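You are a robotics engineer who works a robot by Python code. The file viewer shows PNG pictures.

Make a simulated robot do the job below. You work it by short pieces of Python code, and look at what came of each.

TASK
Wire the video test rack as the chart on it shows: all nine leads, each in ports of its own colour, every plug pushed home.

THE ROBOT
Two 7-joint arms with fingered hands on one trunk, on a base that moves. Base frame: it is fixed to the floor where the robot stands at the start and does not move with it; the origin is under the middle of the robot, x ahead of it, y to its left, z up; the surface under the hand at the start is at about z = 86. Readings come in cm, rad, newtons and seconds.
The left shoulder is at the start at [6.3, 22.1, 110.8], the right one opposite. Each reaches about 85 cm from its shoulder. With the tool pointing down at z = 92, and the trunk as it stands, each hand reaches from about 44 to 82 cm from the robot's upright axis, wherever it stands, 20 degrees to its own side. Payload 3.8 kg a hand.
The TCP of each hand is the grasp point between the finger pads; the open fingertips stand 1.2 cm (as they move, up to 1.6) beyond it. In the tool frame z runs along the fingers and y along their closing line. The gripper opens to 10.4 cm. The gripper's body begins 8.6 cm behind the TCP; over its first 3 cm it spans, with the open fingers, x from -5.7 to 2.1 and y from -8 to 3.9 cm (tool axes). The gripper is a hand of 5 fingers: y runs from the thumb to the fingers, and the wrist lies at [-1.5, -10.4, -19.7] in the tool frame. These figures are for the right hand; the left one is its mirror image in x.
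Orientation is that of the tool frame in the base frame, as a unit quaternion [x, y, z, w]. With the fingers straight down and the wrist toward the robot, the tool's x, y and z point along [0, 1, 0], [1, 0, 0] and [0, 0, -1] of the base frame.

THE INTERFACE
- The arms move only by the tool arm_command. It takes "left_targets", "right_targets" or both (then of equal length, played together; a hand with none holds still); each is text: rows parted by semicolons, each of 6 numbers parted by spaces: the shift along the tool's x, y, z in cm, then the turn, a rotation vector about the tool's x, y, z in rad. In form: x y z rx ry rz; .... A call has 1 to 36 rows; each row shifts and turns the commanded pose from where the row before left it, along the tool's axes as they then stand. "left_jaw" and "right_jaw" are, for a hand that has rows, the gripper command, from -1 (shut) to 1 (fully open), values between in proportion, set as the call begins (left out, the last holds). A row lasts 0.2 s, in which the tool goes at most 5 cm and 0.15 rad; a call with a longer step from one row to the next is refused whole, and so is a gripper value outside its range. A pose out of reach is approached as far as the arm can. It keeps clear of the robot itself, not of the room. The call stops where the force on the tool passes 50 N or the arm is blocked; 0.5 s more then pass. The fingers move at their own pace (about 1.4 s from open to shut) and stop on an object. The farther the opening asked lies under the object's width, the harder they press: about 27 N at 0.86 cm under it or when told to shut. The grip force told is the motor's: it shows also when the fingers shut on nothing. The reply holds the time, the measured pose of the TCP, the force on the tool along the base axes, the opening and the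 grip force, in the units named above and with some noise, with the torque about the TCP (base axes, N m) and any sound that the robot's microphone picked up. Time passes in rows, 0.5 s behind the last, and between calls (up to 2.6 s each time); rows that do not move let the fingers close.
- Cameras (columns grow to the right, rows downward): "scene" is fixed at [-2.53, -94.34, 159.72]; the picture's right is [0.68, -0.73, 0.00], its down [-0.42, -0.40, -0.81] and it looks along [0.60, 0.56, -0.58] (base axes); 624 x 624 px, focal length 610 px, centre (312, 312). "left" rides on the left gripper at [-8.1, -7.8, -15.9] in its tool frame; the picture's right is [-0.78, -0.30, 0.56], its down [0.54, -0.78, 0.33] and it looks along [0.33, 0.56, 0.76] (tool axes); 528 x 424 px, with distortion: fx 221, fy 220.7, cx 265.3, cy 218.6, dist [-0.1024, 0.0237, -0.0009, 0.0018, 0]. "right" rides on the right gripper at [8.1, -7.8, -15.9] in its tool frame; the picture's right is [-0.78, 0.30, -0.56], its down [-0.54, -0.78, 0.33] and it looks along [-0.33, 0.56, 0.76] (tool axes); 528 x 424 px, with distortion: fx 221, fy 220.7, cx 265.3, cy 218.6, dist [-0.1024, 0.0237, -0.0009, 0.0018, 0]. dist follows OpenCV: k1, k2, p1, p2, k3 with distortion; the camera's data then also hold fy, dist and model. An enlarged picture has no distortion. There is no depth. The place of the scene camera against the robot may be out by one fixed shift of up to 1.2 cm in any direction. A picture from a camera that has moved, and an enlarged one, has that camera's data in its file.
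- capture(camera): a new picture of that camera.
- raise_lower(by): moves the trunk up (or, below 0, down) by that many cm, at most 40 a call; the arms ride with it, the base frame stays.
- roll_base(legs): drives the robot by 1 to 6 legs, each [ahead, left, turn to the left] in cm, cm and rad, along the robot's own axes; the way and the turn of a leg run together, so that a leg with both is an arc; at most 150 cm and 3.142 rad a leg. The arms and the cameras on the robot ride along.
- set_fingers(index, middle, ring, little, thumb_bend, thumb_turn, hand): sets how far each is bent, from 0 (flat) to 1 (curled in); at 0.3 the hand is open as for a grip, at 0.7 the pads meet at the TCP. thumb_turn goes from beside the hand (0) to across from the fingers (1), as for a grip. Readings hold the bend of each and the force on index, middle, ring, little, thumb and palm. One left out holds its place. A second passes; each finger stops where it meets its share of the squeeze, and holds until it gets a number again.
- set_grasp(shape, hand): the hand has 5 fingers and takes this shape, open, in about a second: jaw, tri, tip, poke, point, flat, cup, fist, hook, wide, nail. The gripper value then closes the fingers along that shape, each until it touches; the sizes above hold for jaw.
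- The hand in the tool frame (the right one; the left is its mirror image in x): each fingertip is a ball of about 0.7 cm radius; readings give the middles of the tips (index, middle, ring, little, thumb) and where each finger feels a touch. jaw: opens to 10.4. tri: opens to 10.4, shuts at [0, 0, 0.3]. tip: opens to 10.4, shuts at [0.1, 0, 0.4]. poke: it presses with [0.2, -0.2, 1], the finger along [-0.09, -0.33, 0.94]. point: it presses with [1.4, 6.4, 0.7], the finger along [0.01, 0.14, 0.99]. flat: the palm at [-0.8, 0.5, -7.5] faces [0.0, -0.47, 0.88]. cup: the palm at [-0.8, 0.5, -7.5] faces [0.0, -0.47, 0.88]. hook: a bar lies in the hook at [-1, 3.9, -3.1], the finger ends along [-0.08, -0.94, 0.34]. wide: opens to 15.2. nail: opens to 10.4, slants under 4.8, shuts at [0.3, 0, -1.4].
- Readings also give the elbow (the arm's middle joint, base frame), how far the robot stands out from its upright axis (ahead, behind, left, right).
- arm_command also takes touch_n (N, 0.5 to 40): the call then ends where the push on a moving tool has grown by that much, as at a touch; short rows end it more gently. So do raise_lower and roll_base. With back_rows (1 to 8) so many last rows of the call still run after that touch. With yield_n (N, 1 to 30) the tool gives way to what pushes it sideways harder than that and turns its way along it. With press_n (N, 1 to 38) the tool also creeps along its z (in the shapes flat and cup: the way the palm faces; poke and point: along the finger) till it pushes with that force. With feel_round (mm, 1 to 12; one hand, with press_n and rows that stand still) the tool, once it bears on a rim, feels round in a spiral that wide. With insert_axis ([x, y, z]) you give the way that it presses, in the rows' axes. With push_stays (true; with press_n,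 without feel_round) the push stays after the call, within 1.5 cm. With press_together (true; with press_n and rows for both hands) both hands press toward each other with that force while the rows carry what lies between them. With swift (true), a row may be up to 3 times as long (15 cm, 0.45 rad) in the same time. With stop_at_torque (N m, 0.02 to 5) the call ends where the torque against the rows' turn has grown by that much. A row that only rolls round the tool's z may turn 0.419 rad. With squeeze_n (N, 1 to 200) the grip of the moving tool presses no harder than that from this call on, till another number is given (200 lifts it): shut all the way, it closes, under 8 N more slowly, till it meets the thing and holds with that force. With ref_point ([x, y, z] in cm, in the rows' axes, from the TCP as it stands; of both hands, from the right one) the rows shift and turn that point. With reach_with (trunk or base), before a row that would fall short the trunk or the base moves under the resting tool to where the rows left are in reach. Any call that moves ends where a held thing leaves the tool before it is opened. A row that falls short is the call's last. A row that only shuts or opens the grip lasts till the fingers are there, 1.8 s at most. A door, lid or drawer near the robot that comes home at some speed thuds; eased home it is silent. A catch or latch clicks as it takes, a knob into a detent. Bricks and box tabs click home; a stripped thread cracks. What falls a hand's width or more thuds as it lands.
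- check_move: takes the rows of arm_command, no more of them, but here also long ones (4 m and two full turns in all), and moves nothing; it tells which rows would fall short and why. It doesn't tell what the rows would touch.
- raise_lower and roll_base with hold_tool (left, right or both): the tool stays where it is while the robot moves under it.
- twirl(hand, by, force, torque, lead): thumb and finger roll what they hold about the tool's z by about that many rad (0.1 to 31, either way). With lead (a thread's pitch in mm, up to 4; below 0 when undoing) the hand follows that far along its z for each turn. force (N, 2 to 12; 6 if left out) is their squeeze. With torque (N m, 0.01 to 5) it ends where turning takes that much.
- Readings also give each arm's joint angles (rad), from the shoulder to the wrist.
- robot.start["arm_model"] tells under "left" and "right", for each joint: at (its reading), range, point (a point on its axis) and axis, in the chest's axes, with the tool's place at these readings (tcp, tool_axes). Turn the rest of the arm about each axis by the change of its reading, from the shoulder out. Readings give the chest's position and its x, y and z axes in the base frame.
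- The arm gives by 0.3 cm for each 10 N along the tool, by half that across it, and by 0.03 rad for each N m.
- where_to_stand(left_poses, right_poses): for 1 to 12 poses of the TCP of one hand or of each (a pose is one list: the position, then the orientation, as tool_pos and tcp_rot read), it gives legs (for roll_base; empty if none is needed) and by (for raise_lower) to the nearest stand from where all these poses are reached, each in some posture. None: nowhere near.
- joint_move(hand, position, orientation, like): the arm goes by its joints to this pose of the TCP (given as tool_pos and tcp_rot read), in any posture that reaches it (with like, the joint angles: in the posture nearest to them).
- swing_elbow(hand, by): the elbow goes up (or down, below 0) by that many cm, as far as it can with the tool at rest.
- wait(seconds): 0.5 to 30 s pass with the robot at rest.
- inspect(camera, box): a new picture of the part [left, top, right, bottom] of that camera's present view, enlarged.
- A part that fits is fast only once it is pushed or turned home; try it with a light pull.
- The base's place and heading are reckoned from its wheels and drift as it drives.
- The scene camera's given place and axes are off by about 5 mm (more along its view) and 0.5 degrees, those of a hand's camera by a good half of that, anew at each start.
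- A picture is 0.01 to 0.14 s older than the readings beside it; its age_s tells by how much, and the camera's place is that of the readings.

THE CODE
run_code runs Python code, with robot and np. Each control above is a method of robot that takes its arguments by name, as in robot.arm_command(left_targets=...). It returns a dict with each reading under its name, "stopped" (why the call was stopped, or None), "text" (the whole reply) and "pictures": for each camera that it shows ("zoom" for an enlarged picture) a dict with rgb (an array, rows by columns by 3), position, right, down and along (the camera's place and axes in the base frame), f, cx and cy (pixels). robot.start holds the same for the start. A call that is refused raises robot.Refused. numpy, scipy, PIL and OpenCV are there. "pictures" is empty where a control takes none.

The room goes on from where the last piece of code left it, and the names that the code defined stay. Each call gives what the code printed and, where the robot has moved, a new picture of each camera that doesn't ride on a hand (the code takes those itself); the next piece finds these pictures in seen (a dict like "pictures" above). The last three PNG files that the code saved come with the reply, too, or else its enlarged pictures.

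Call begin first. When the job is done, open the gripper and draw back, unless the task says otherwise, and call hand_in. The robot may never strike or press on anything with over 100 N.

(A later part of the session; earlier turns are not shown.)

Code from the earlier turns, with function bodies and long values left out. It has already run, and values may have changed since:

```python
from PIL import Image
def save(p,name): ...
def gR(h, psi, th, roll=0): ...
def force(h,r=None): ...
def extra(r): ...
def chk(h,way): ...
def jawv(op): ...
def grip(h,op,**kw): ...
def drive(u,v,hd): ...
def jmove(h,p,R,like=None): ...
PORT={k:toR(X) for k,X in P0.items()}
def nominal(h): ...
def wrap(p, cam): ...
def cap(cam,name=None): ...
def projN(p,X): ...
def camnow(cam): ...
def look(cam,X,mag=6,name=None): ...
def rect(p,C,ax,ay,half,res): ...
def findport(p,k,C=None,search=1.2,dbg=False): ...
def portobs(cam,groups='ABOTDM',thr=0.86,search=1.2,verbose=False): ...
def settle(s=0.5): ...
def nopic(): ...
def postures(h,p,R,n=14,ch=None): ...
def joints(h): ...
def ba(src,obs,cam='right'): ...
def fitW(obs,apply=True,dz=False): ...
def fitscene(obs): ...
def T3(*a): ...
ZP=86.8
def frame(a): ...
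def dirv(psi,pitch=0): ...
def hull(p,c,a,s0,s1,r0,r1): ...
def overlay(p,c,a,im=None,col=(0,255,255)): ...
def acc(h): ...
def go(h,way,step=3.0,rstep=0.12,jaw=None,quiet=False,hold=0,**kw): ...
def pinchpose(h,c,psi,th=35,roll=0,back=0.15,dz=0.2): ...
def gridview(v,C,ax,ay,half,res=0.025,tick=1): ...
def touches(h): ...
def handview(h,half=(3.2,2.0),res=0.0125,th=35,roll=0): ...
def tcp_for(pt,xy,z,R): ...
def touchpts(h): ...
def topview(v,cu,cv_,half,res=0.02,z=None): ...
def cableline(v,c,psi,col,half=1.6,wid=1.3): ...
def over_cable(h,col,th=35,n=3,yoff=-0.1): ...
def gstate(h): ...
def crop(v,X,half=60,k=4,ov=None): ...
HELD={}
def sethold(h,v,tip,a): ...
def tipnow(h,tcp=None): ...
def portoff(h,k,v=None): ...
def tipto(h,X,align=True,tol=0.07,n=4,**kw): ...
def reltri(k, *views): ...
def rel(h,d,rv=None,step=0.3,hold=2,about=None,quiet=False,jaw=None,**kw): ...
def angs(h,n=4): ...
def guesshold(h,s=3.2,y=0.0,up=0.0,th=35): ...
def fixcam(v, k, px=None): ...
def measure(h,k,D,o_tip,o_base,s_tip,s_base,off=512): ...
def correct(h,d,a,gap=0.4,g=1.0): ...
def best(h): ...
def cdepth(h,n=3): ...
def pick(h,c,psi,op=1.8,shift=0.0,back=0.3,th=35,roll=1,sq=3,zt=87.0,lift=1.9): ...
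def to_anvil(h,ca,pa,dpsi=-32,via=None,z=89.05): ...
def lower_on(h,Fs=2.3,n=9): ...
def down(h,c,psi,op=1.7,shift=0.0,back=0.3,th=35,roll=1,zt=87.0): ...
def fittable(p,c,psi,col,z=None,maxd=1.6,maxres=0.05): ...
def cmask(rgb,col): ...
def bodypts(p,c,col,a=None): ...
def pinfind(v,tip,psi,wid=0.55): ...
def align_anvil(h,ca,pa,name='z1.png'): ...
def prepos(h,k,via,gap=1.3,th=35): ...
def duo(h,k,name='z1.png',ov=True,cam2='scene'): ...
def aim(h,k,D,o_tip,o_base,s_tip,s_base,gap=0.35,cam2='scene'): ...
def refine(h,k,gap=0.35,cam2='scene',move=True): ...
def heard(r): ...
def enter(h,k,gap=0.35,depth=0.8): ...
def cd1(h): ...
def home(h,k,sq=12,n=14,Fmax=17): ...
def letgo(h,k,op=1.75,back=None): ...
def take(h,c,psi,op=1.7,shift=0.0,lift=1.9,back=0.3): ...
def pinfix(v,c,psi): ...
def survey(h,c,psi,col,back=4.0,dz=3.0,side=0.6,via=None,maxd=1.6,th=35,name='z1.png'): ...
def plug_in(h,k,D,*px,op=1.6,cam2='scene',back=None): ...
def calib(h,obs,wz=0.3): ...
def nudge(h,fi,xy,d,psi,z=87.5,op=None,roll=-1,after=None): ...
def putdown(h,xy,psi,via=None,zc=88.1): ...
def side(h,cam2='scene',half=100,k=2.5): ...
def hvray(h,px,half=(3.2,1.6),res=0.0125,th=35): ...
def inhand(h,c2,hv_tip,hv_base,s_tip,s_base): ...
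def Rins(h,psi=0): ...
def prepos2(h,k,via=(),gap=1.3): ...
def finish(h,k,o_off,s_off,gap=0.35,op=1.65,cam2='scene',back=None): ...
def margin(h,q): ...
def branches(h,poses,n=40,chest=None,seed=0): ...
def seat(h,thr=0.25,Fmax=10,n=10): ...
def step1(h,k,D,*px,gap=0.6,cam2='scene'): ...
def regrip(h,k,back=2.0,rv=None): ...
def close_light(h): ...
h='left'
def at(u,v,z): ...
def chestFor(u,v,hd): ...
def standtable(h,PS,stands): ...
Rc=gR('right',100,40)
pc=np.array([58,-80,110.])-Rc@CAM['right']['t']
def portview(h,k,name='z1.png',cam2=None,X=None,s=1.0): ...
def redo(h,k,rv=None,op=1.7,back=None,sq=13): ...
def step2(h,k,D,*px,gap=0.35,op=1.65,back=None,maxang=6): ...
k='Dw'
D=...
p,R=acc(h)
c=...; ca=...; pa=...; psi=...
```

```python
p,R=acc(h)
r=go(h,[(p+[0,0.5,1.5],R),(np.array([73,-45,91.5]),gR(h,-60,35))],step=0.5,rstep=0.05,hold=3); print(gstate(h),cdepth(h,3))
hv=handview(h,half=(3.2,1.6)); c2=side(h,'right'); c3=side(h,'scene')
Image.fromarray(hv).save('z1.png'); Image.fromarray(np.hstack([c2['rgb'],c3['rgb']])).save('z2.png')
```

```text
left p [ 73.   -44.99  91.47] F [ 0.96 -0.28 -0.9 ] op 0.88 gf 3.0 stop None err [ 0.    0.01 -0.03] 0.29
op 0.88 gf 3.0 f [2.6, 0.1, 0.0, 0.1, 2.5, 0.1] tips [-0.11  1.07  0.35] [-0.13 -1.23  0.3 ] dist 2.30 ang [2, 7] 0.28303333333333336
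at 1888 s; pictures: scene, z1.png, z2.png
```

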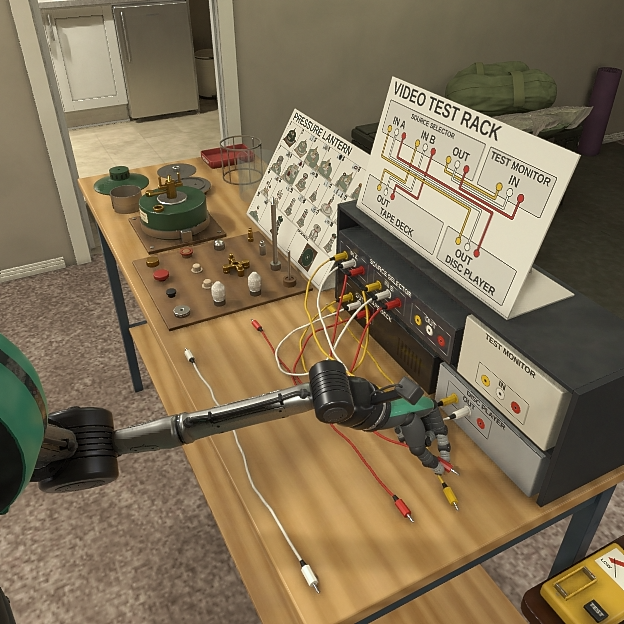

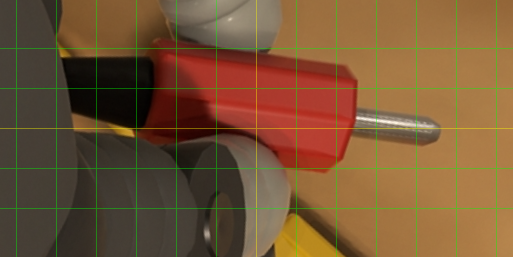

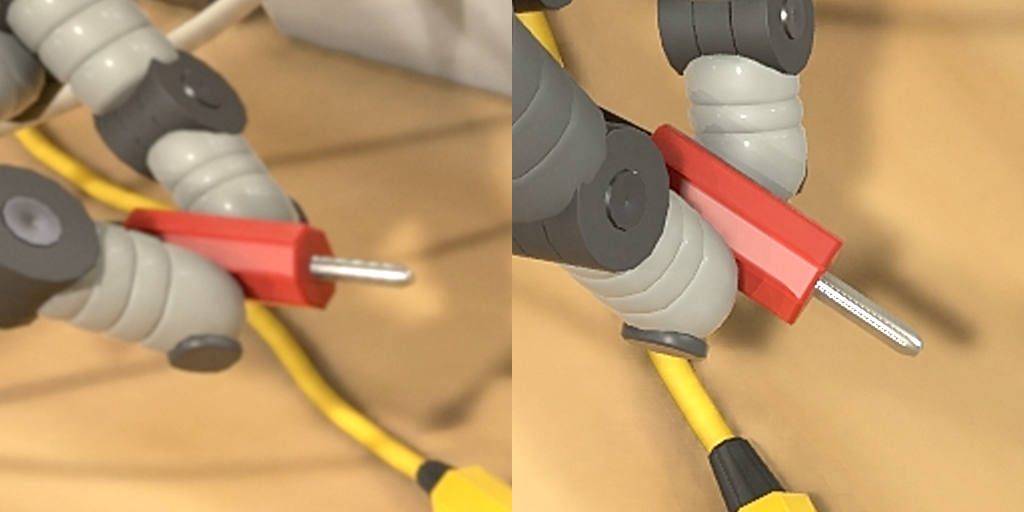

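```python
inhand(h,c2,(441,131),(356,122),(413,276),(311,265))
inhand(h,c3,(441,131),(356,122),(921-512,351),(821-512,285))
```

```text
miss 0.10 theta in hand 48.4 yaw 0.1 tip s 2.78 offset at pinch [-0.32 -0.04 -0.29] tip [-2.21 -0.14  2.13]
miss 0.10 theta in hand 51.1 yaw 1.4 tip s 2.56 offset at pinch [-0.67 -0.23 -0.53] tip [-2.32 -0.28  1.8 ]
at 1888 s; pictures: none, as the robot has not moved
```

```python
k='Dr'
inhand(h,c2,(441,131),(356,122),(413,276),(311,265))
Rn=Rins(h); print(chk(h,[(np.array([74.5,-42.5,93]),Rins(h,-25)),(PORT[k]+[1.4,0,0]-Rn@HELD[h][0],Rn)]))
prepos2(h,k,via=[(np.array([74.5,-42.5,93]),Rins(h,-25))],gap=1.5); joints(h)
D=duo(h,k,cam2='right'); look('scene',[72,-20,92],2.2,'z2.png')
```

```text
miss 0.10 theta in hand 48.4 yaw 0.1 tip s 2.78 offset at pinch [-0.32 -0.04 -0.29] tip [-2.21 -0.14  2.13]
every row is in reach
left fingertips at the last pose, as now bent (base frame): [[64.0, -66.2, 90.4], [58.9, -65.8, 93.4], [57.2, -65.5, 92.8], [56.1, -65.2, 92.2], [63.1, -68.3, 90.5]]
left p [ 79.13 -40.82  90.73] F [-0.11 -0.57 -1.  ] op 0.88 gf 3.0 stop None err [-0.01 -0.02  0.02] 0.26
op 0.88 gf 3.0 f [2.5, 0.0, 0.0, 0.1, 2.6, 0.0] tips [-0.11  1.07  0.35] [-0.13 -1.23  0.3 ] dist 2.30 ang [0, 7]
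   q [ 0.42  0.23 -0.04  1.39 -0.68 -1.3   2.25] elbow [ 32.07 -40.69  99.56] chest z 125.25
at 1894 s; pictures: scene, z1.png, z2.png
```

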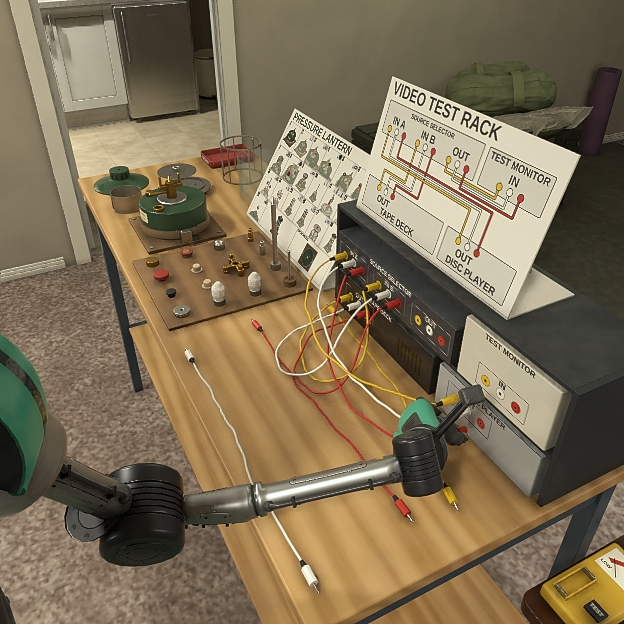

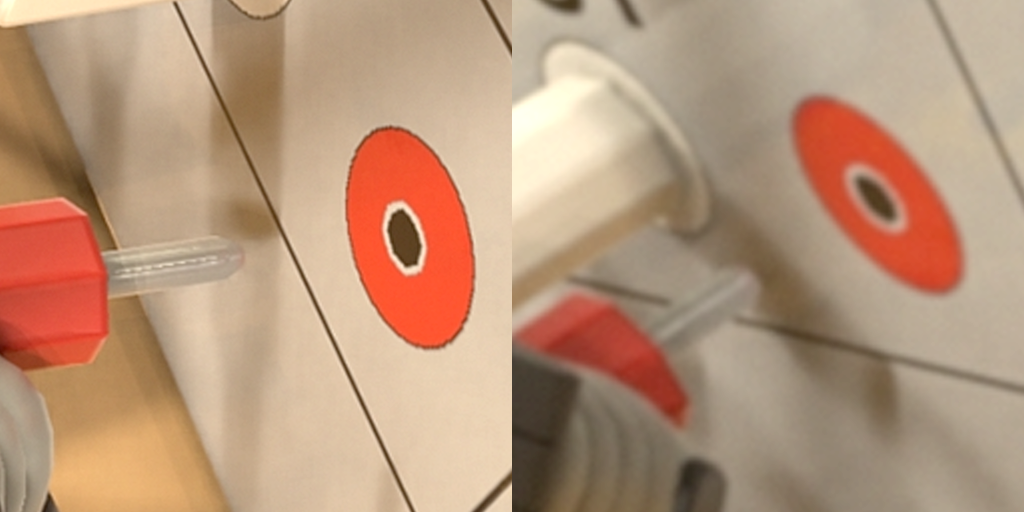

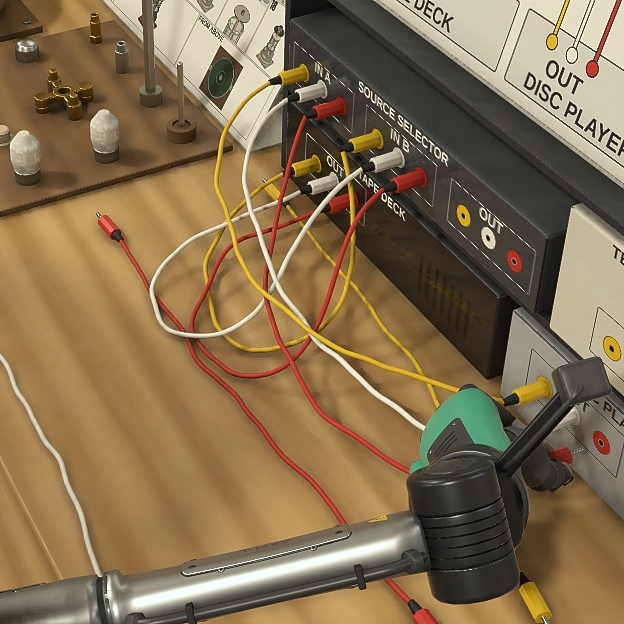

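```python
try:
    D=step1(h,k,D,(245,256),(105,276),(757,278),(655,340),cam2='right')
except Exception as e: print('ERR',e)
```

```text
tip-hole [-1.38  0.13 -0.07] miss 0.00 yaw -1.9 pitch -0.9 camfix [-0.    0.07  0.03] [ 0.1  -0.01  0.1 ]
in tool (array([-2.21, -0.07,  2.31]), array([-0.65, -0.03,  0.76]))
   [ 79.95 -41.02  90.68] F [ 0.82  0.09 -0.7 ] 2.5 2.5
op 0.88 gf 3.1 f [2.5, 0.1, 0.0, 0.0, 2.5, 0.0] tips [-0.11  1.07  0.35] [-0.13 -1.23  0.3 ] dist 2.30 ang [3, 8]
   q [ 0.46  0.22 -0.05  1.32 -0.71 -1.31  2.29] elbow [ 33.22 -41.81 100.13] chest z 125.25
at 1896 s; pictures: scene, z1.png
```

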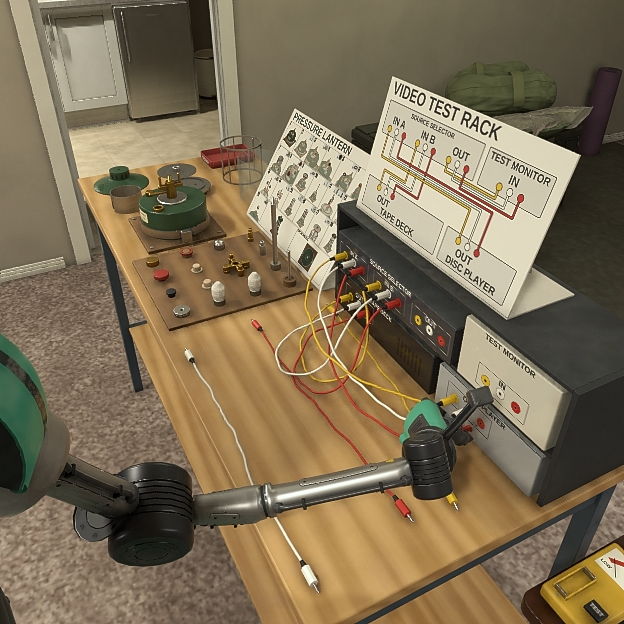

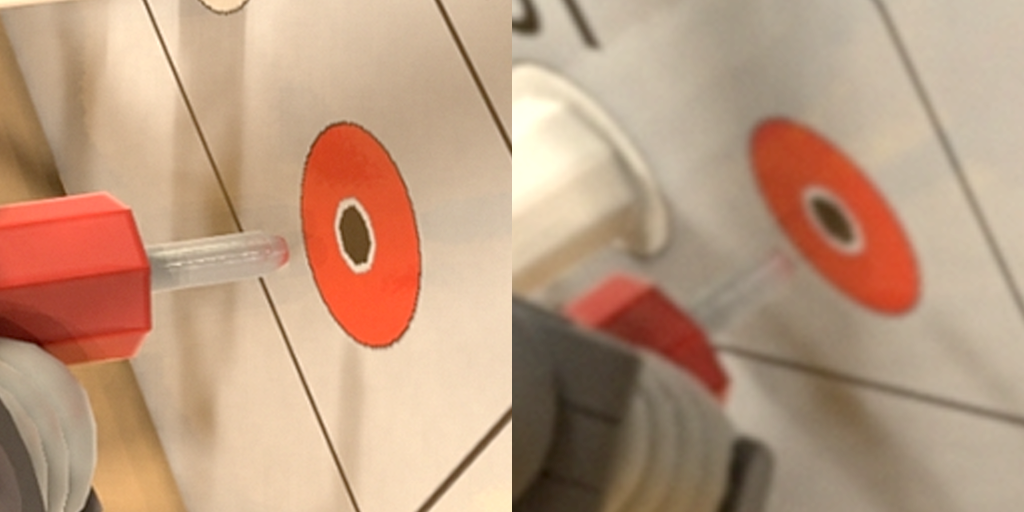

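```python
try:
    print(step2(h,k,D,(289,249),(148,269),(793,260),(697,320),op=1.65))
except Exception as e: print('ERR',e)
```

```text
tip-hole [-0.57  0.01 -0.09] miss 0.00 yaw 0.4 pitch -1.4 camfix [ 0.01 -0.05 -0.02] [ 0.1  -0.02  0.09]
in tool (array([-2.2 , -0.05,  2.34]), array([-0.64, -0.02,  0.77]))
  depth -0.15 [-1.28  0.27  0.5 ] 2.5 2.4
  depth 0.05 [-0.11 -0.57  0.2 ] 2.5 2.6
  depth 0.25 [-0.44  0.05 -0.5 ] 2.5 2.5
  depth 0.45 [-1.93  0.03 -0.1 ] 2.6 2.6
  depth 0.65 [-3.09  0.56 -0.7 ] 5.3 5.4
op 0.80 gf 5.9 f [5.3, 0.1, 0.0, 0.1, 5.4, 0.0] tips [-0.11  1.07  0.35] [-0.08 -1.12  0.33] dist 2.19 ang [3, -3] 0.2407125
   [-3.63  0.57 -0.5 ] 11.4 10.8 0.27
   [-5.97  1.41 -0.7 ] 11.8 11.6 0.27
   [-6.72  0.27  0.3 ] 11.7 11.8 0.26
   [-6.14  0.17 -0.6 ] 11.1 11.8 0.24
   [-9.11 -1.04 -0.2 ] 10.8 12.3 0.24
   [-11.09  -1.46  -0.2 ] 10.7 12.8 0.25
   [-12.16   0.27   0.3 ] 11.8 12.6 0.31
   [-14.02  -0.74   0.1 ] 11.6 13.2 0.24
   [-14.2   -1.98   1.6 ] 11.2 12.6 0.31
  ! ['heard: snap']
   [-9.39 -1.15 -0.1 ] 11.0 12.1 0.25
 open [ 0.42 -1.12  0.7 ] [2.2, 0.1, 0.0, 0.0, 0.0, 0.0]
True
at 1932 s; pictures: scene, z2.png, z3.png
```

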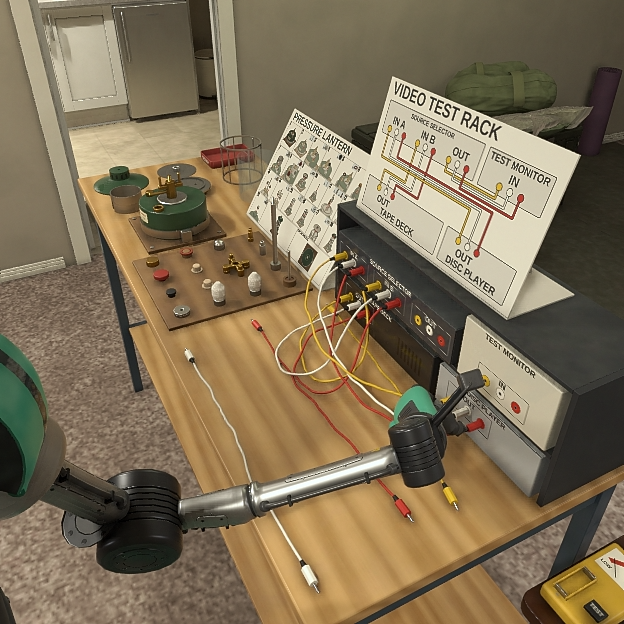

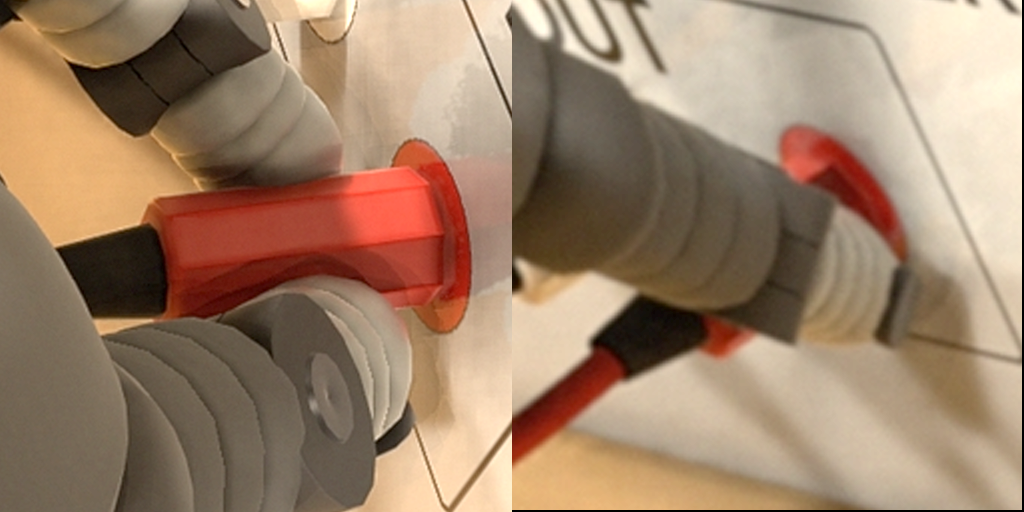

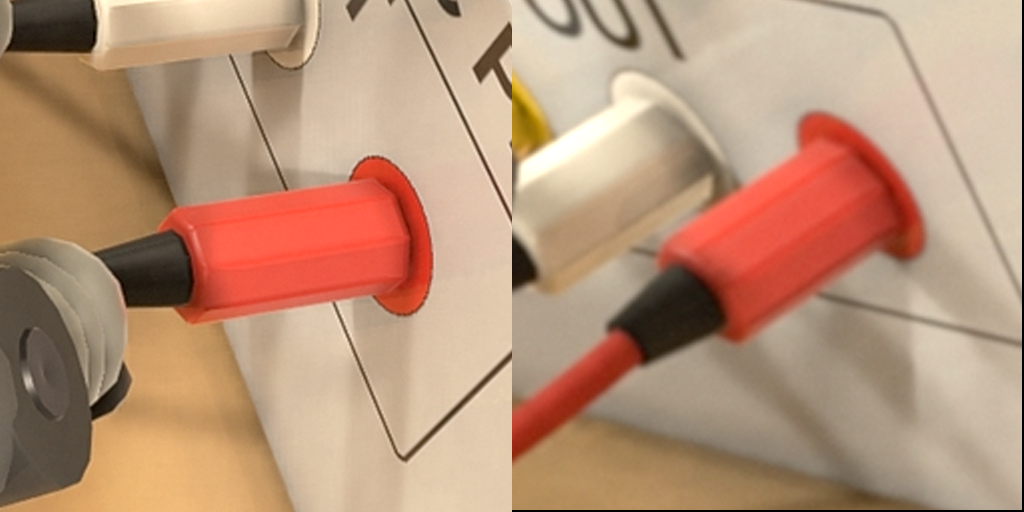

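```python
p,R=acc(h)
go(h,[(p+[-2,-1,4],R),(np.array([70,-44,99.]),gR(h,-50,35)),(np.array([66,-50,104.]),gR(h,-80,35))],step=2,rstep=0.1,hold=1); joints(h)
look('scene',[72,-22,89],2.2,'z3.png')
try:
    c,psi=survey(h,ca[:2],pa,'y',back=1.5,dz=6.0,side=1.5,via=[(np.array([71,-48,98.]),gR(h,-98,35))]); joints(h)
    v=look(h,[66,-46.3,ZP],4.5); save(v,'z2.png'); ca,pa=fittable(v,[66,-46.3],-90,'r'); ca=pinfix(v,ca,pa)
    Image.fromarray(overlay(v,ca,dirv(pa))).save('z2.png'); print(c,psi,ca,pa)
except Exception as e: print('ERR',e)
```

```text
left p [ 66.03 -49.95 103.94] F [-0.26  0.12 -0.1 ] op 1.79 gf 0.1 stop None err [ 0.03  0.05 -0.06] 0.2
   q [ 0.12  0.66  0.22  2.08  0.74 -1.31  0.91] elbow [ 28.22 -27.07 102.71] chest z 125.23
plug y [ 73.43 -48.5   86.8 ] psi -102.8 res 0.079
ERR poor fit
at 1938 s; pictures: scene, z3.png, z1.png
```

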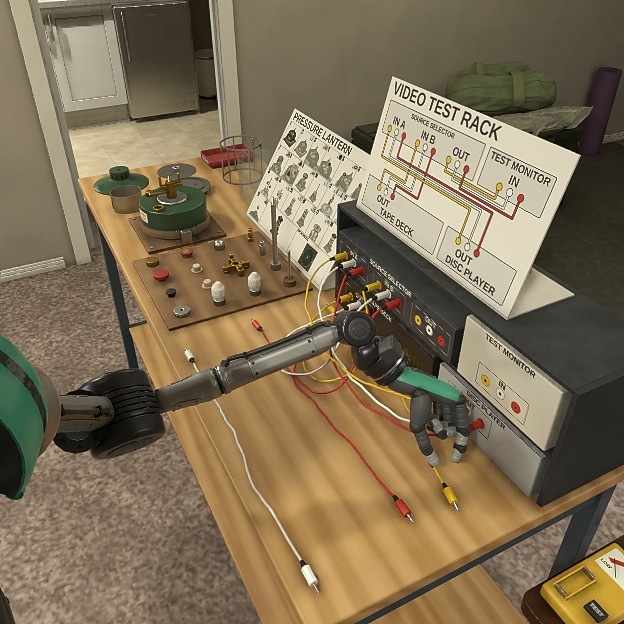

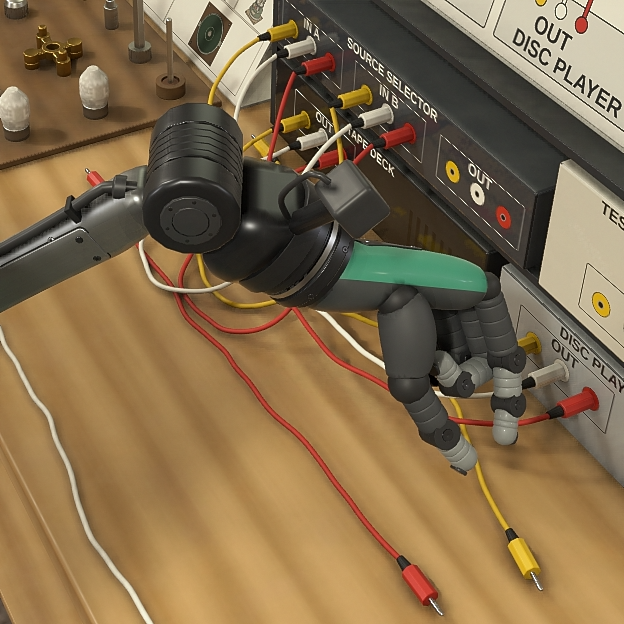

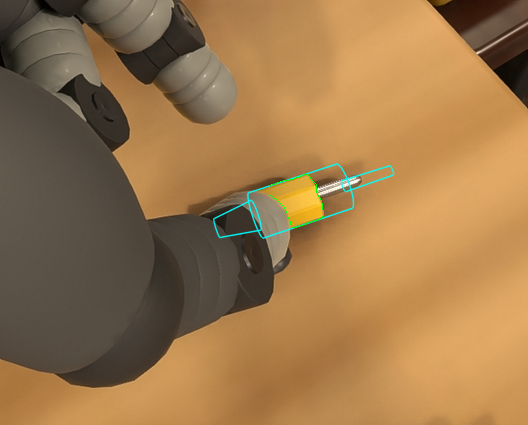

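```python
try:
    c,psi=survey(h,[73.6,-47.6],-98,'y',back=3.5,dz=6.5,side=0.8); joints(h)
    v=look(h,[66,-46.3,ZP],4.5); save(v,'z2.png'); ca,pa=fittable(v,[66,-46.3],-90,'r'); ca=pinfix(v,ca,pa)
    Image.fromarray(overlay(v,ca,dirv(pa))).save('z2.png'); print(c,psi,ca,pa)
except Exception as e: print('ERR',e)
look('right',[75,-42,91],3,'z3.png')
```

```text
plug y [ 73.51 -47.7   86.8 ] psi -102.2 res 0.015
  pin says -0.01
   q [ 0.32  0.69  0.14  1.39  1.19 -1.11  0.11] elbow [ 32.28 -27.52 104.74] chest z 125.23
plug r [ 66.18 -46.34  86.8 ] psi -89.9 res 0.012
  pin says -0.01
[ 73.52 -47.7   86.8 ] -102.23297285001863 [ 66.18 -46.33  86.8 ] -89.89552993071521
at 1938 s; pictures: scene, z1.png, z2.png, z3.png
```

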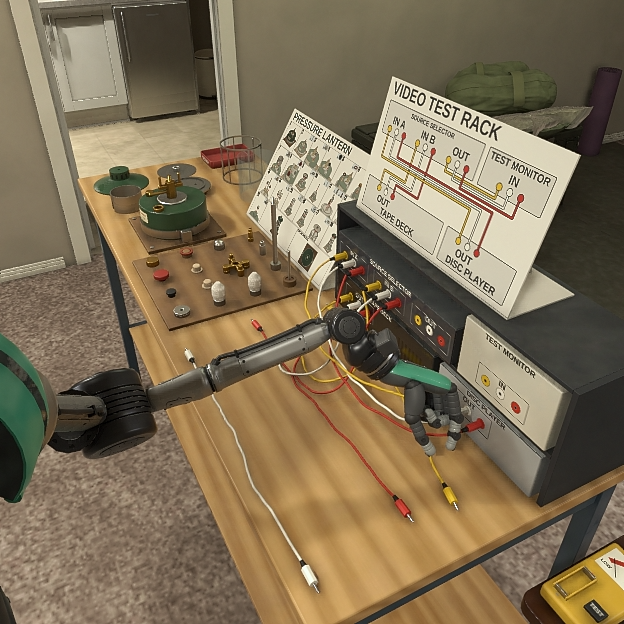

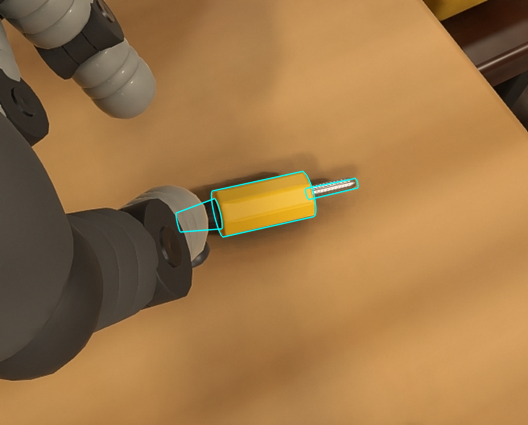

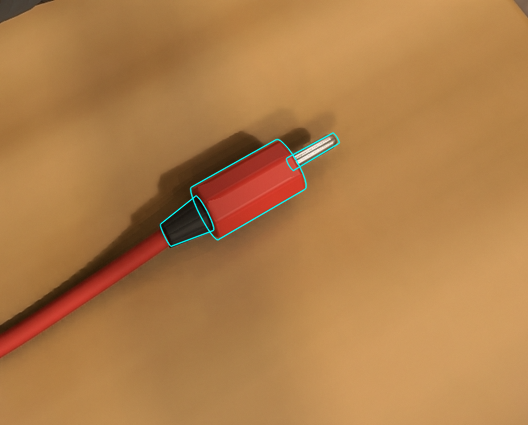

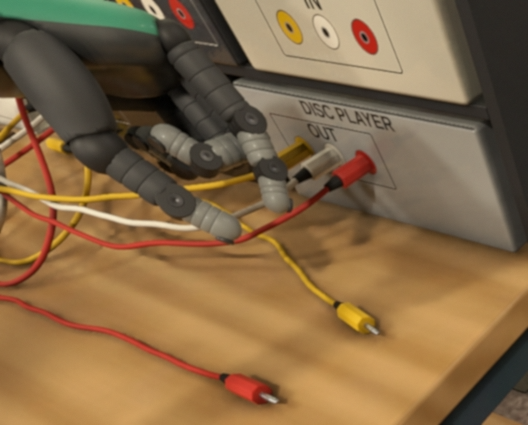

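```python
try:
    take(h,c,-97,op=1.8,back=0.25)
    look('right',[75,-42,91],3,'z4.png')
    im=to_anvil(h,ca,pa,dpsi=-24); print(force(h)); align_anvil(h,ca,pa); cd=cdepth(h,2); print(gstate(h),cd); joints(h)
    if cd is not None and cd<0.6: seat(h,thr=0.27)
except Exception as e: print('ERR',e)
print(best(h)[0],gstate(h))
```

```text
down z 87.03 [1.49 0.02 3.3 ] [0.9, 0.0, 0.1, 0.1, 1.9, 0.0]
 close 0.7 [-0.58  0.42  1.4 ] op 0.80 gf 3.1 f [3.2, 0.0, 0.0, 0.0, 4.4, 0.0] tips [-0.09  1.09  0.46] [-0.06 -1.16  0.29] dist 2.26 ang [20, 49] 0.5378799999999999
 held op 0.68 gf 1.9 f [2.7, 0.1, 0.1, 0.1, 2.6, 0.1] tips [-0.09  1.13  0.4 ] [ 0.03 -1.07  0.3 ] dist 2.21 ang [10, 18] 0.4284
 over anvil [-0.08  0.16 -0.11] op 0.75 gf 2.5 f [2.5, 0.1, 0.0, 0.1, 2.6, 0.0] tips [-0.12  1.16  0.4 ] [ 0.03 -1.07  0.3 ] dist 2.24 ang [19, 14]
[ 0.01 -0.32  0.1 ]
 anvil off [ 0.28 -0.01  0.  ]
 anvil off [ 0.1  -0.01  0.  ]
op 0.87 gf 2.9 f [2.3, 0.0, 0.1, 0.0, 2.2, 0.1] tips [-0.12  1.16  0.4 ] [ 0.03 -1.07  0.3 ] dist 2.24 ang [24, 11] 0.4699625
   q [-0.12  0.39  0.23  1.95  0.38 -0.99  0.93] elbow [ 20.13 -31.29  98.23] chest z 125.23
 on anvil i 1 z 88.47 [-0.8   0.13  3.3 ] op 0.83 gf 3.1 f [3.0, 0.0, 0.2, 0.0, 3.1, 0.0] tips [-0.12  1.16  0.4 ] [ 0.03 -1.07  0.3 ] dist 2.24 ang [12, 15]
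   [-0.28 -0.1   2.7 ] 3.2 0.410865
   [ 0.77 -0.35  4.  ] 2.7 0.3991283333333333
   [ 0.88 -0.63  6.  ] 4.5 0.43916833333333327
   [ 1.24 -1.03  6.3 ] 4.7 0.4334283333333333
   [ 0.96 -0.28  7.3 ] 5.6 0.4253666666666666
   [0.4  0.36 6.4 ] 4.9 0.309295
   [ 0.8  -0.13  4.3 ] 4.6 0.29317166666666666
   [-0.7   0.17  3.7 ] 3.2 0.3076383333333333
   [-0.41 -0.05  4.1 ] 3.3 0.28592666666666666
   [-0.93  1.36  5.1 ] 3.5 0.2809916666666667
 seated op 0.84 gf 3.3 f [2.6, 0.0, 0.0, 0.0, 2.5, 0.0] tips [-0.12  1.2   0.35] [-0.05 -1.13  0.29] dist 2.33 ang [1, -8] 0.20027874999999998
[ 66.32 -46.01  88.4 ] op 0.71 gf 2.8 f [3.0, 0.0, 0.0, 0.0, 3.0, 0.0] tips [-0.12  1.2   0.35] [-0.05 -1.13  0.29] dist 2.33 ang [-5, -4]
at 1992 s; pictures: scene, z4.png, z1.png, z3.png
```

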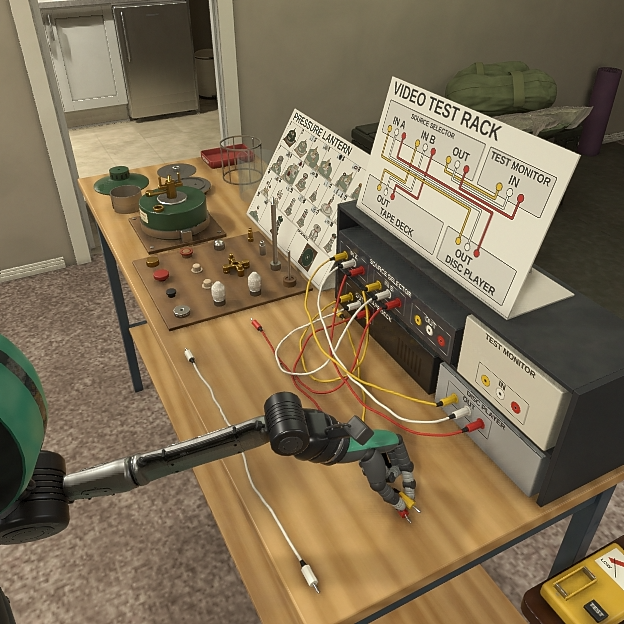

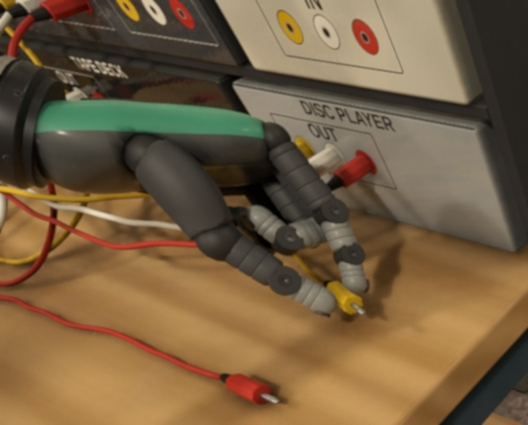

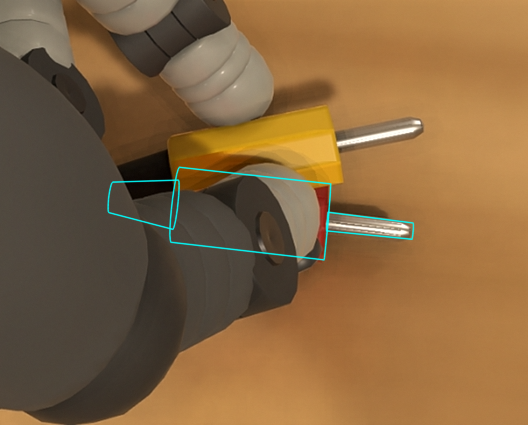

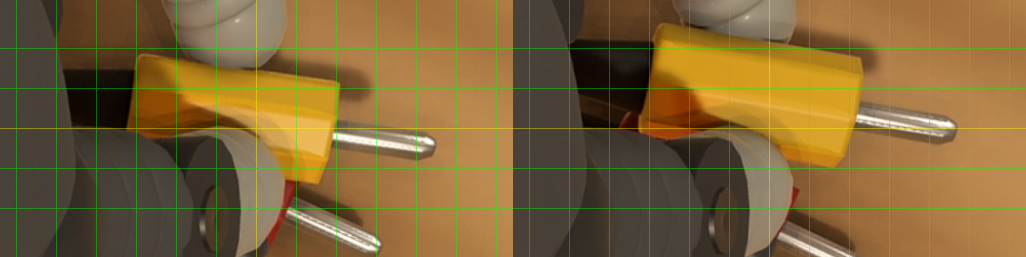

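```python
r=go('right',[(pc+[-3,-4,8],Rc),(np.array([44,-104,112.]),gR('right',50,35)),(np.array([28,-122,114.]),gR('right',20,35))],step=2.5,rstep=0.1,hold=1); joints('right')
p,R=acc(h)
way=[(p+[0.5,0,1.6],R),(np.array([70,-51,90.5]),gR(h,-92,35)),(np.array([70,-66,91]),gR(h,-95,35))]
print(chk(h,way+[(np.array([67,-90,95]),gR(h,-97,35))]))
r=go(h,way,step=0.6,rstep=0.05,hold=2,touch_n=3); print(gstate(h)); joints(h)
look('scene',[74,-22,89],2.4,'z1.png')
```

```text
right p [  28.06 -122.1   113.98] F [ 0.48 -0.14  0.  ] op 1.59 gf 0.1 stop None err [ 0.06 -0.1  -0.02] 0.48
   q [-0.15  0.76  0.93  2.18  0.95 -1.58  0.93] elbow [  -6.43 -104.26  105.38] chest z 125.23
every row is in reach
left fingertips at the last pose, as now bent (base frame): [[32.9, -108.6, 94.8], [33.4, -104.4, 99.0], [33.9, -102.5, 98.7], [34.6, -101.4, 98.5], [31.0, -107.4, 94.9]]
left p [ 70.02 -65.94  91.28] F [ 0.13 -0.06  0.5 ] op 0.68 gf 2.8 stop None err [0.02 0.06 0.28] 0.13
op 0.68 gf 2.8 f [2.9, 0.0, 0.0, 0.0, 2.8, 0.1] tips [-0.12  1.2   0.35] [-0.05 -1.13  0.29] dist 2.33 ang [-5, 0]
   q [ 0.39  0.38 -0.2   1.59  0.62 -1.01  0.63] elbow [ 32.33 -36.97 100.56] chest z 125.23
at 2009 s; pictures: scene, z1.png
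```

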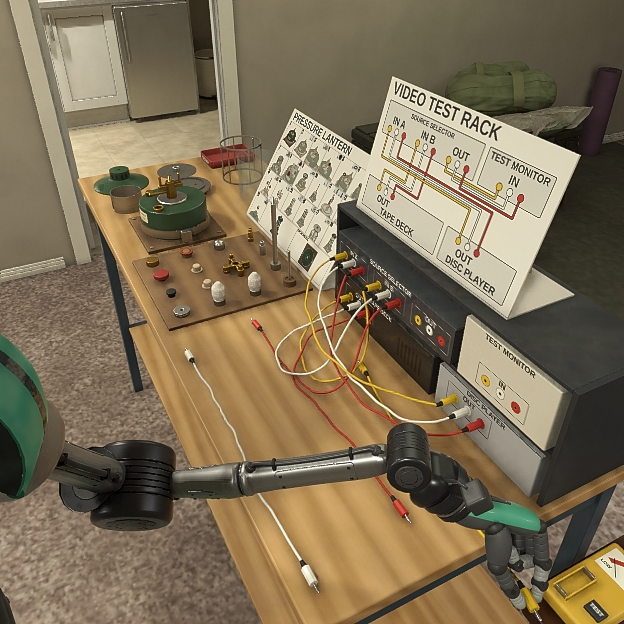

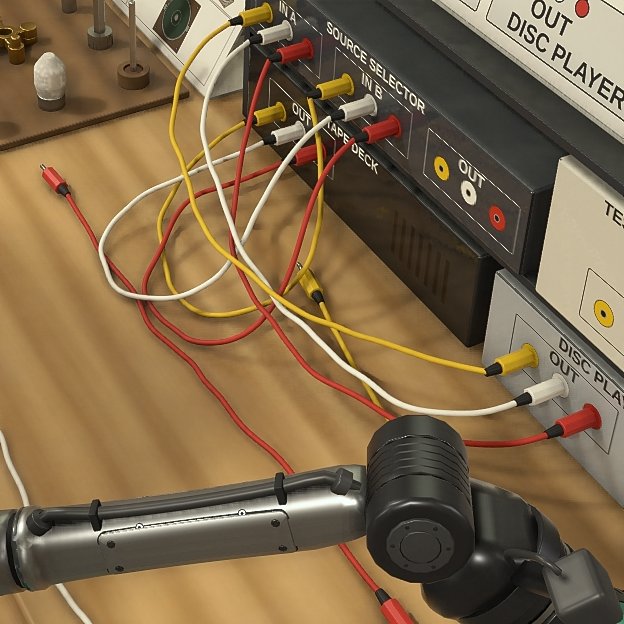

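```python
r=go(h,[(np.array([71,-80,91.5]),gR(h,-95,35))],step=0.6,rstep=0.05,hold=2,touch_n=2); print(gstate(h))
look('scene',[73,-32,88],3.5,'z1.png')
if not r['stopped']:
    r=go(h,[(np.array([70,-93,92.5]),gR(h,-95,35))],step=0.6,rstep=0.05,hold=2,touch_n=2); print(gstate(h)); joints(h)
    look('scene',[73,-38,88],3.5,'z2.png')
cap(h,'z3.png')
```

```text
left p [ 70.82 -79.99  91.44] F [-1.05  0.25 -0.7 ] op 0.68 gf 3.0 stop None err [-0.18  0.01 -0.06] 0.34
op 0.68 gf 3.0 f [2.8, 0.1, 0.0, 0.0, 2.8, 0.1] tips [-0.12  1.2   0.35] [-0.05 -1.13  0.29] dist 2.33 ang [-5, -4]
left p [ 69.93 -92.99  92.54] F [-0.57  0.96  1.3 ] op 0.68 gf 2.7 stop None err [-0.07  0.01  0.04] 0.4
op 0.68 gf 2.7 f [2.9, 0.0, 0.0, 0.0, 2.8, 0.0] tips [-0.12  1.2   0.35] [-0.05 -1.13  0.29] dist 2.33 ang [-5, -1]
   q [ 0.96 -0.04 -0.78  0.84  0.36 -0.76  1.14] elbow [ 39.57 -54.04 109.06] chest z 125.38
at 2021 s; pictures: scene, z1.png, z2.png, z3.png
```

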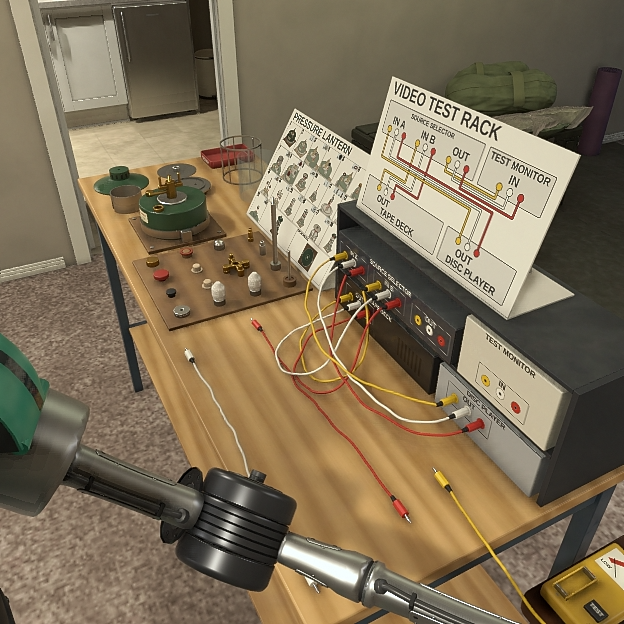

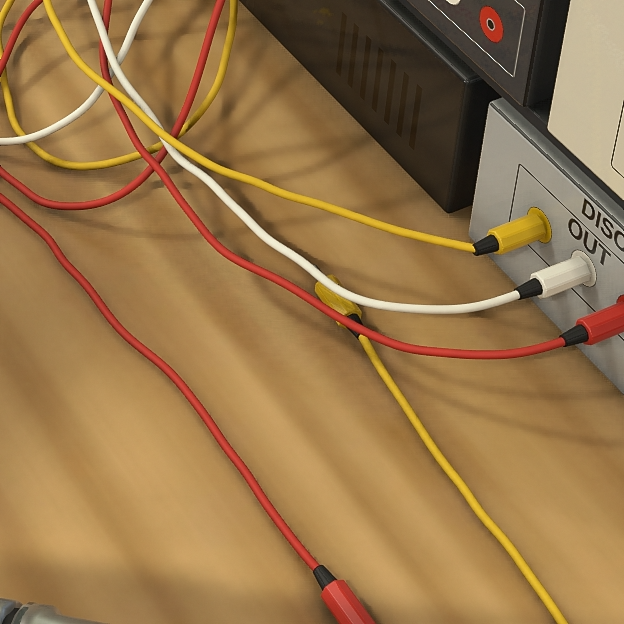

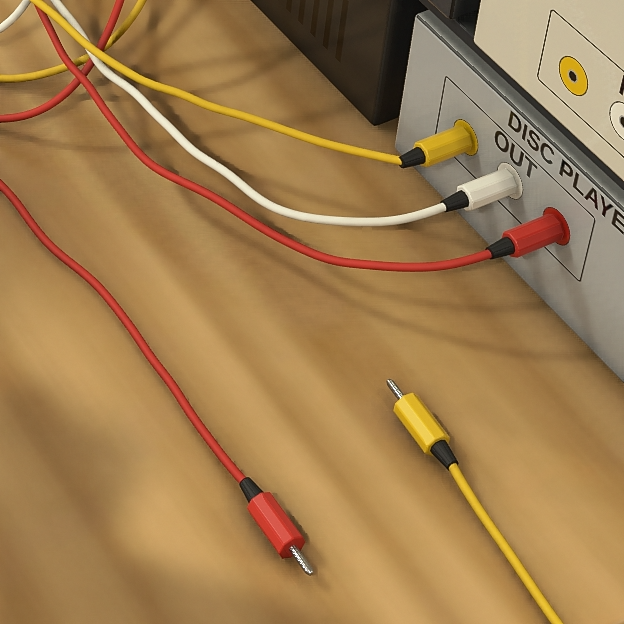

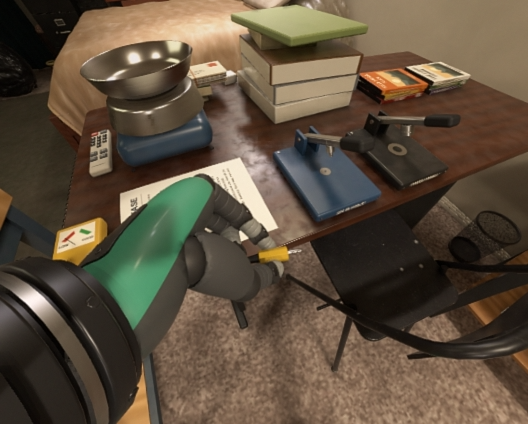

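```python
vs=look('scene',[73,-44,87],6); cl,pl=fittable(vs,[73.3,-44],87,'y')
for th in (70,90,110):
    way=[(np.array([66,-82,111.]),gR(h,-90,50)),(np.array([65,-68,124.]),gR(h,-85,(50+th)/2)),(np.array([66,-55,131.]),gR(h,-80,th)),(np.array([68,-48,137.]),gR(h,-75,th)),(np.array([58,-46,137.]),gR(h,-75,th)),(np.array([56,-36,128.]),gR(h,-60,th-10)),(np.array([55,-20,117.]),gR(h,-40,55)),(np.array([55,-8,104.]),gR(h,-20,35))]
    print(th,chk(h,way).split('\n')[0])
nopic()
```

```text
plug y [ 74.13 -44.36  86.8 ] psi 85.6 res 0.014
70 every row is in reach
90 every row is in reach
110 every row is in reach
at 2021 s; pictures: scene, none.png
```

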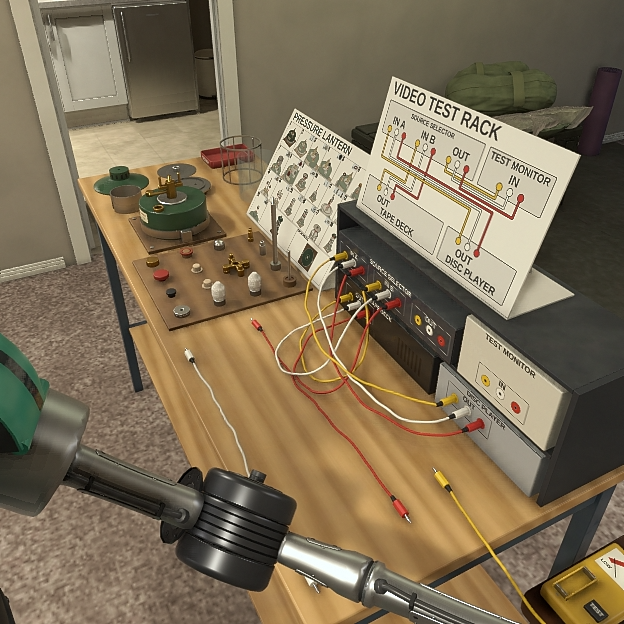

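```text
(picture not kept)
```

```python
way1=[(np.array([66,-84,102.]),gR(h,-92,42)),(np.array([64,-75,112.]),gR(h,-88,52)),(np.array([64,-64,120.]),gR(h,-84,65))]
way2=[(np.array([66,-54,126.]),gR(h,-80,78)),(np.array([70,-48,132.]),gR(h,-76,88)),(np.array([70,-47,141.5]),gR(h,-72,95))]
way3=[(np.array([58,-47,141.5]),gR(h,-72,95))]
t=chk(h,way1+way2+way3); print(t.split('\n')[0])
if 'every row' in t:
    r=go(h,way1,step=0.9,rstep=0.05,hold=2); print(gstate(h)); joints(h)
    look('scene',[70,-50,95],2,'z1.png')
    if not r['stopped']:
        r=go(h,way2,step=0.7,rstep=0.05,hold=5); print(gstate(h)); joints(h)
```

```text
every row is in reach
left p [ 64.11 -64.19 120.34] F [0.19 0.07 0.3 ] op 0.68 gf 2.5 stop None err [ 0.11 -0.19  0.34] 0.72
op 0.68 gf 2.5 f [2.8, 0.0, 0.1, 0.0, 2.7, 0.0] tips [-0.12  1.2   0.35] [-0.05 -1.13  0.29] dist 2.33 ang [-7, -3]
   q [ 0.45  0.69 -0.03  2.16  0.87 -1.14  1.39] elbow [ 34.57 -29.22 105.63] chest z 125.35
left p [ 70.1  -46.72 141.37] F [ 1.08  0.83 -0.3 ] op 0.68 gf 3.0 stop None err [ 0.1   0.28 -0.13] 0.44
op 0.68 gf 3.0 f [2.8, 0.0, 0.0, 0.1, 2.7, 0.1] tips [-0.12  1.2   0.35] [-0.05 -1.13  0.29] dist 2.33 ang [-4, -3]
   q [ 0.64  0.78  0.35  1.93  1.14 -1.02  1.5 ] elbow [ 37.4  -27.27 109.86] chest z 125.26
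at 2043 s; pictures: scene, z1.png
```

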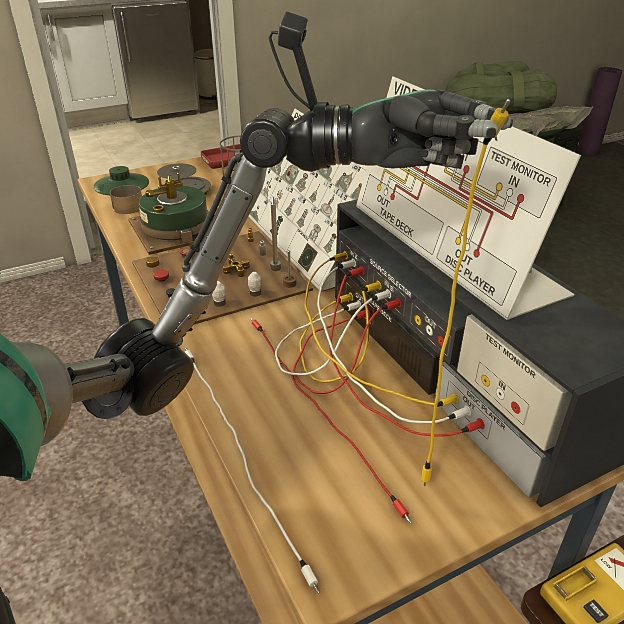

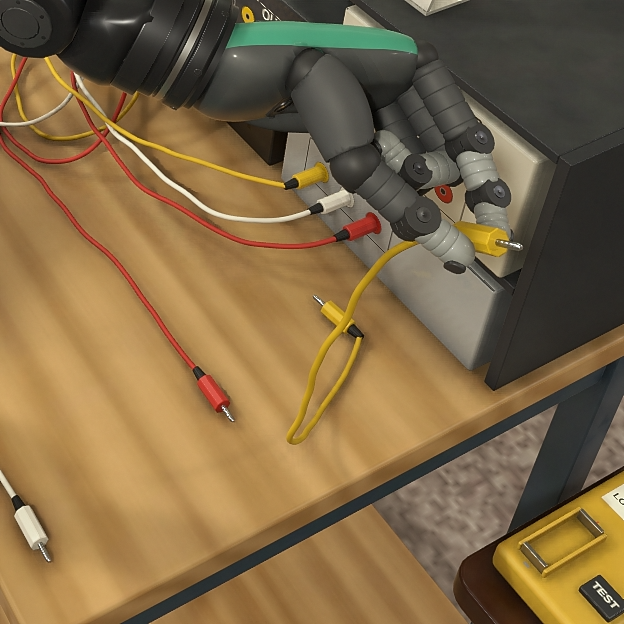

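```python
r=go(h,[(np.array([70,-47,142.5]),gR(h,-72,95)),(np.array([58,-49,142.5]),gR(h,-72,95))],step=0.5,rstep=0.05,hold=2); settle(3)
look('scene',[58,-47,90],3,'z1.png')
r=go(h,[(np.array([58,-47,140.]),gR(h,-72,95)),(np.array([57.5,-38,134.]),gR(h,-70,90)),(np.array([57,-30,128.]),gR(h,-65,80))],step=0.5,rstep=0.05,hold=3); print(gstate(h)); joints(h)
look('scene',[58,-42,90],3,'z2.png')
```

```text
left p [ 58.01 -49.16 142.53] F [-0.1   0.28 -0.6 ] op 0.68 gf 2.7 stop None err [ 0.01 -0.16  0.03] 0.42
left p [ 56.96 -30.06 128.01] F [-0.19 -0.07 -0.2 ] op 0.68 gf 2.9 stop None err [-0.04 -0.06  0.01] 0.44
op 0.68 gf 2.9 f [2.7, 0.1, 0.1, 0.0, 2.7, 0.0] tips [-0.12  1.2   0.35] [-0.05 -1.13  0.29] dist 2.33 ang [-2, -12]
   q [ 0.12  0.54  1.19  2.17  1.4  -1.51  1.05] elbow [ 26.43 -27.44 101.52] chest z 125.26
at 2064 s; pictures: scene, z1.png, z2.png
```

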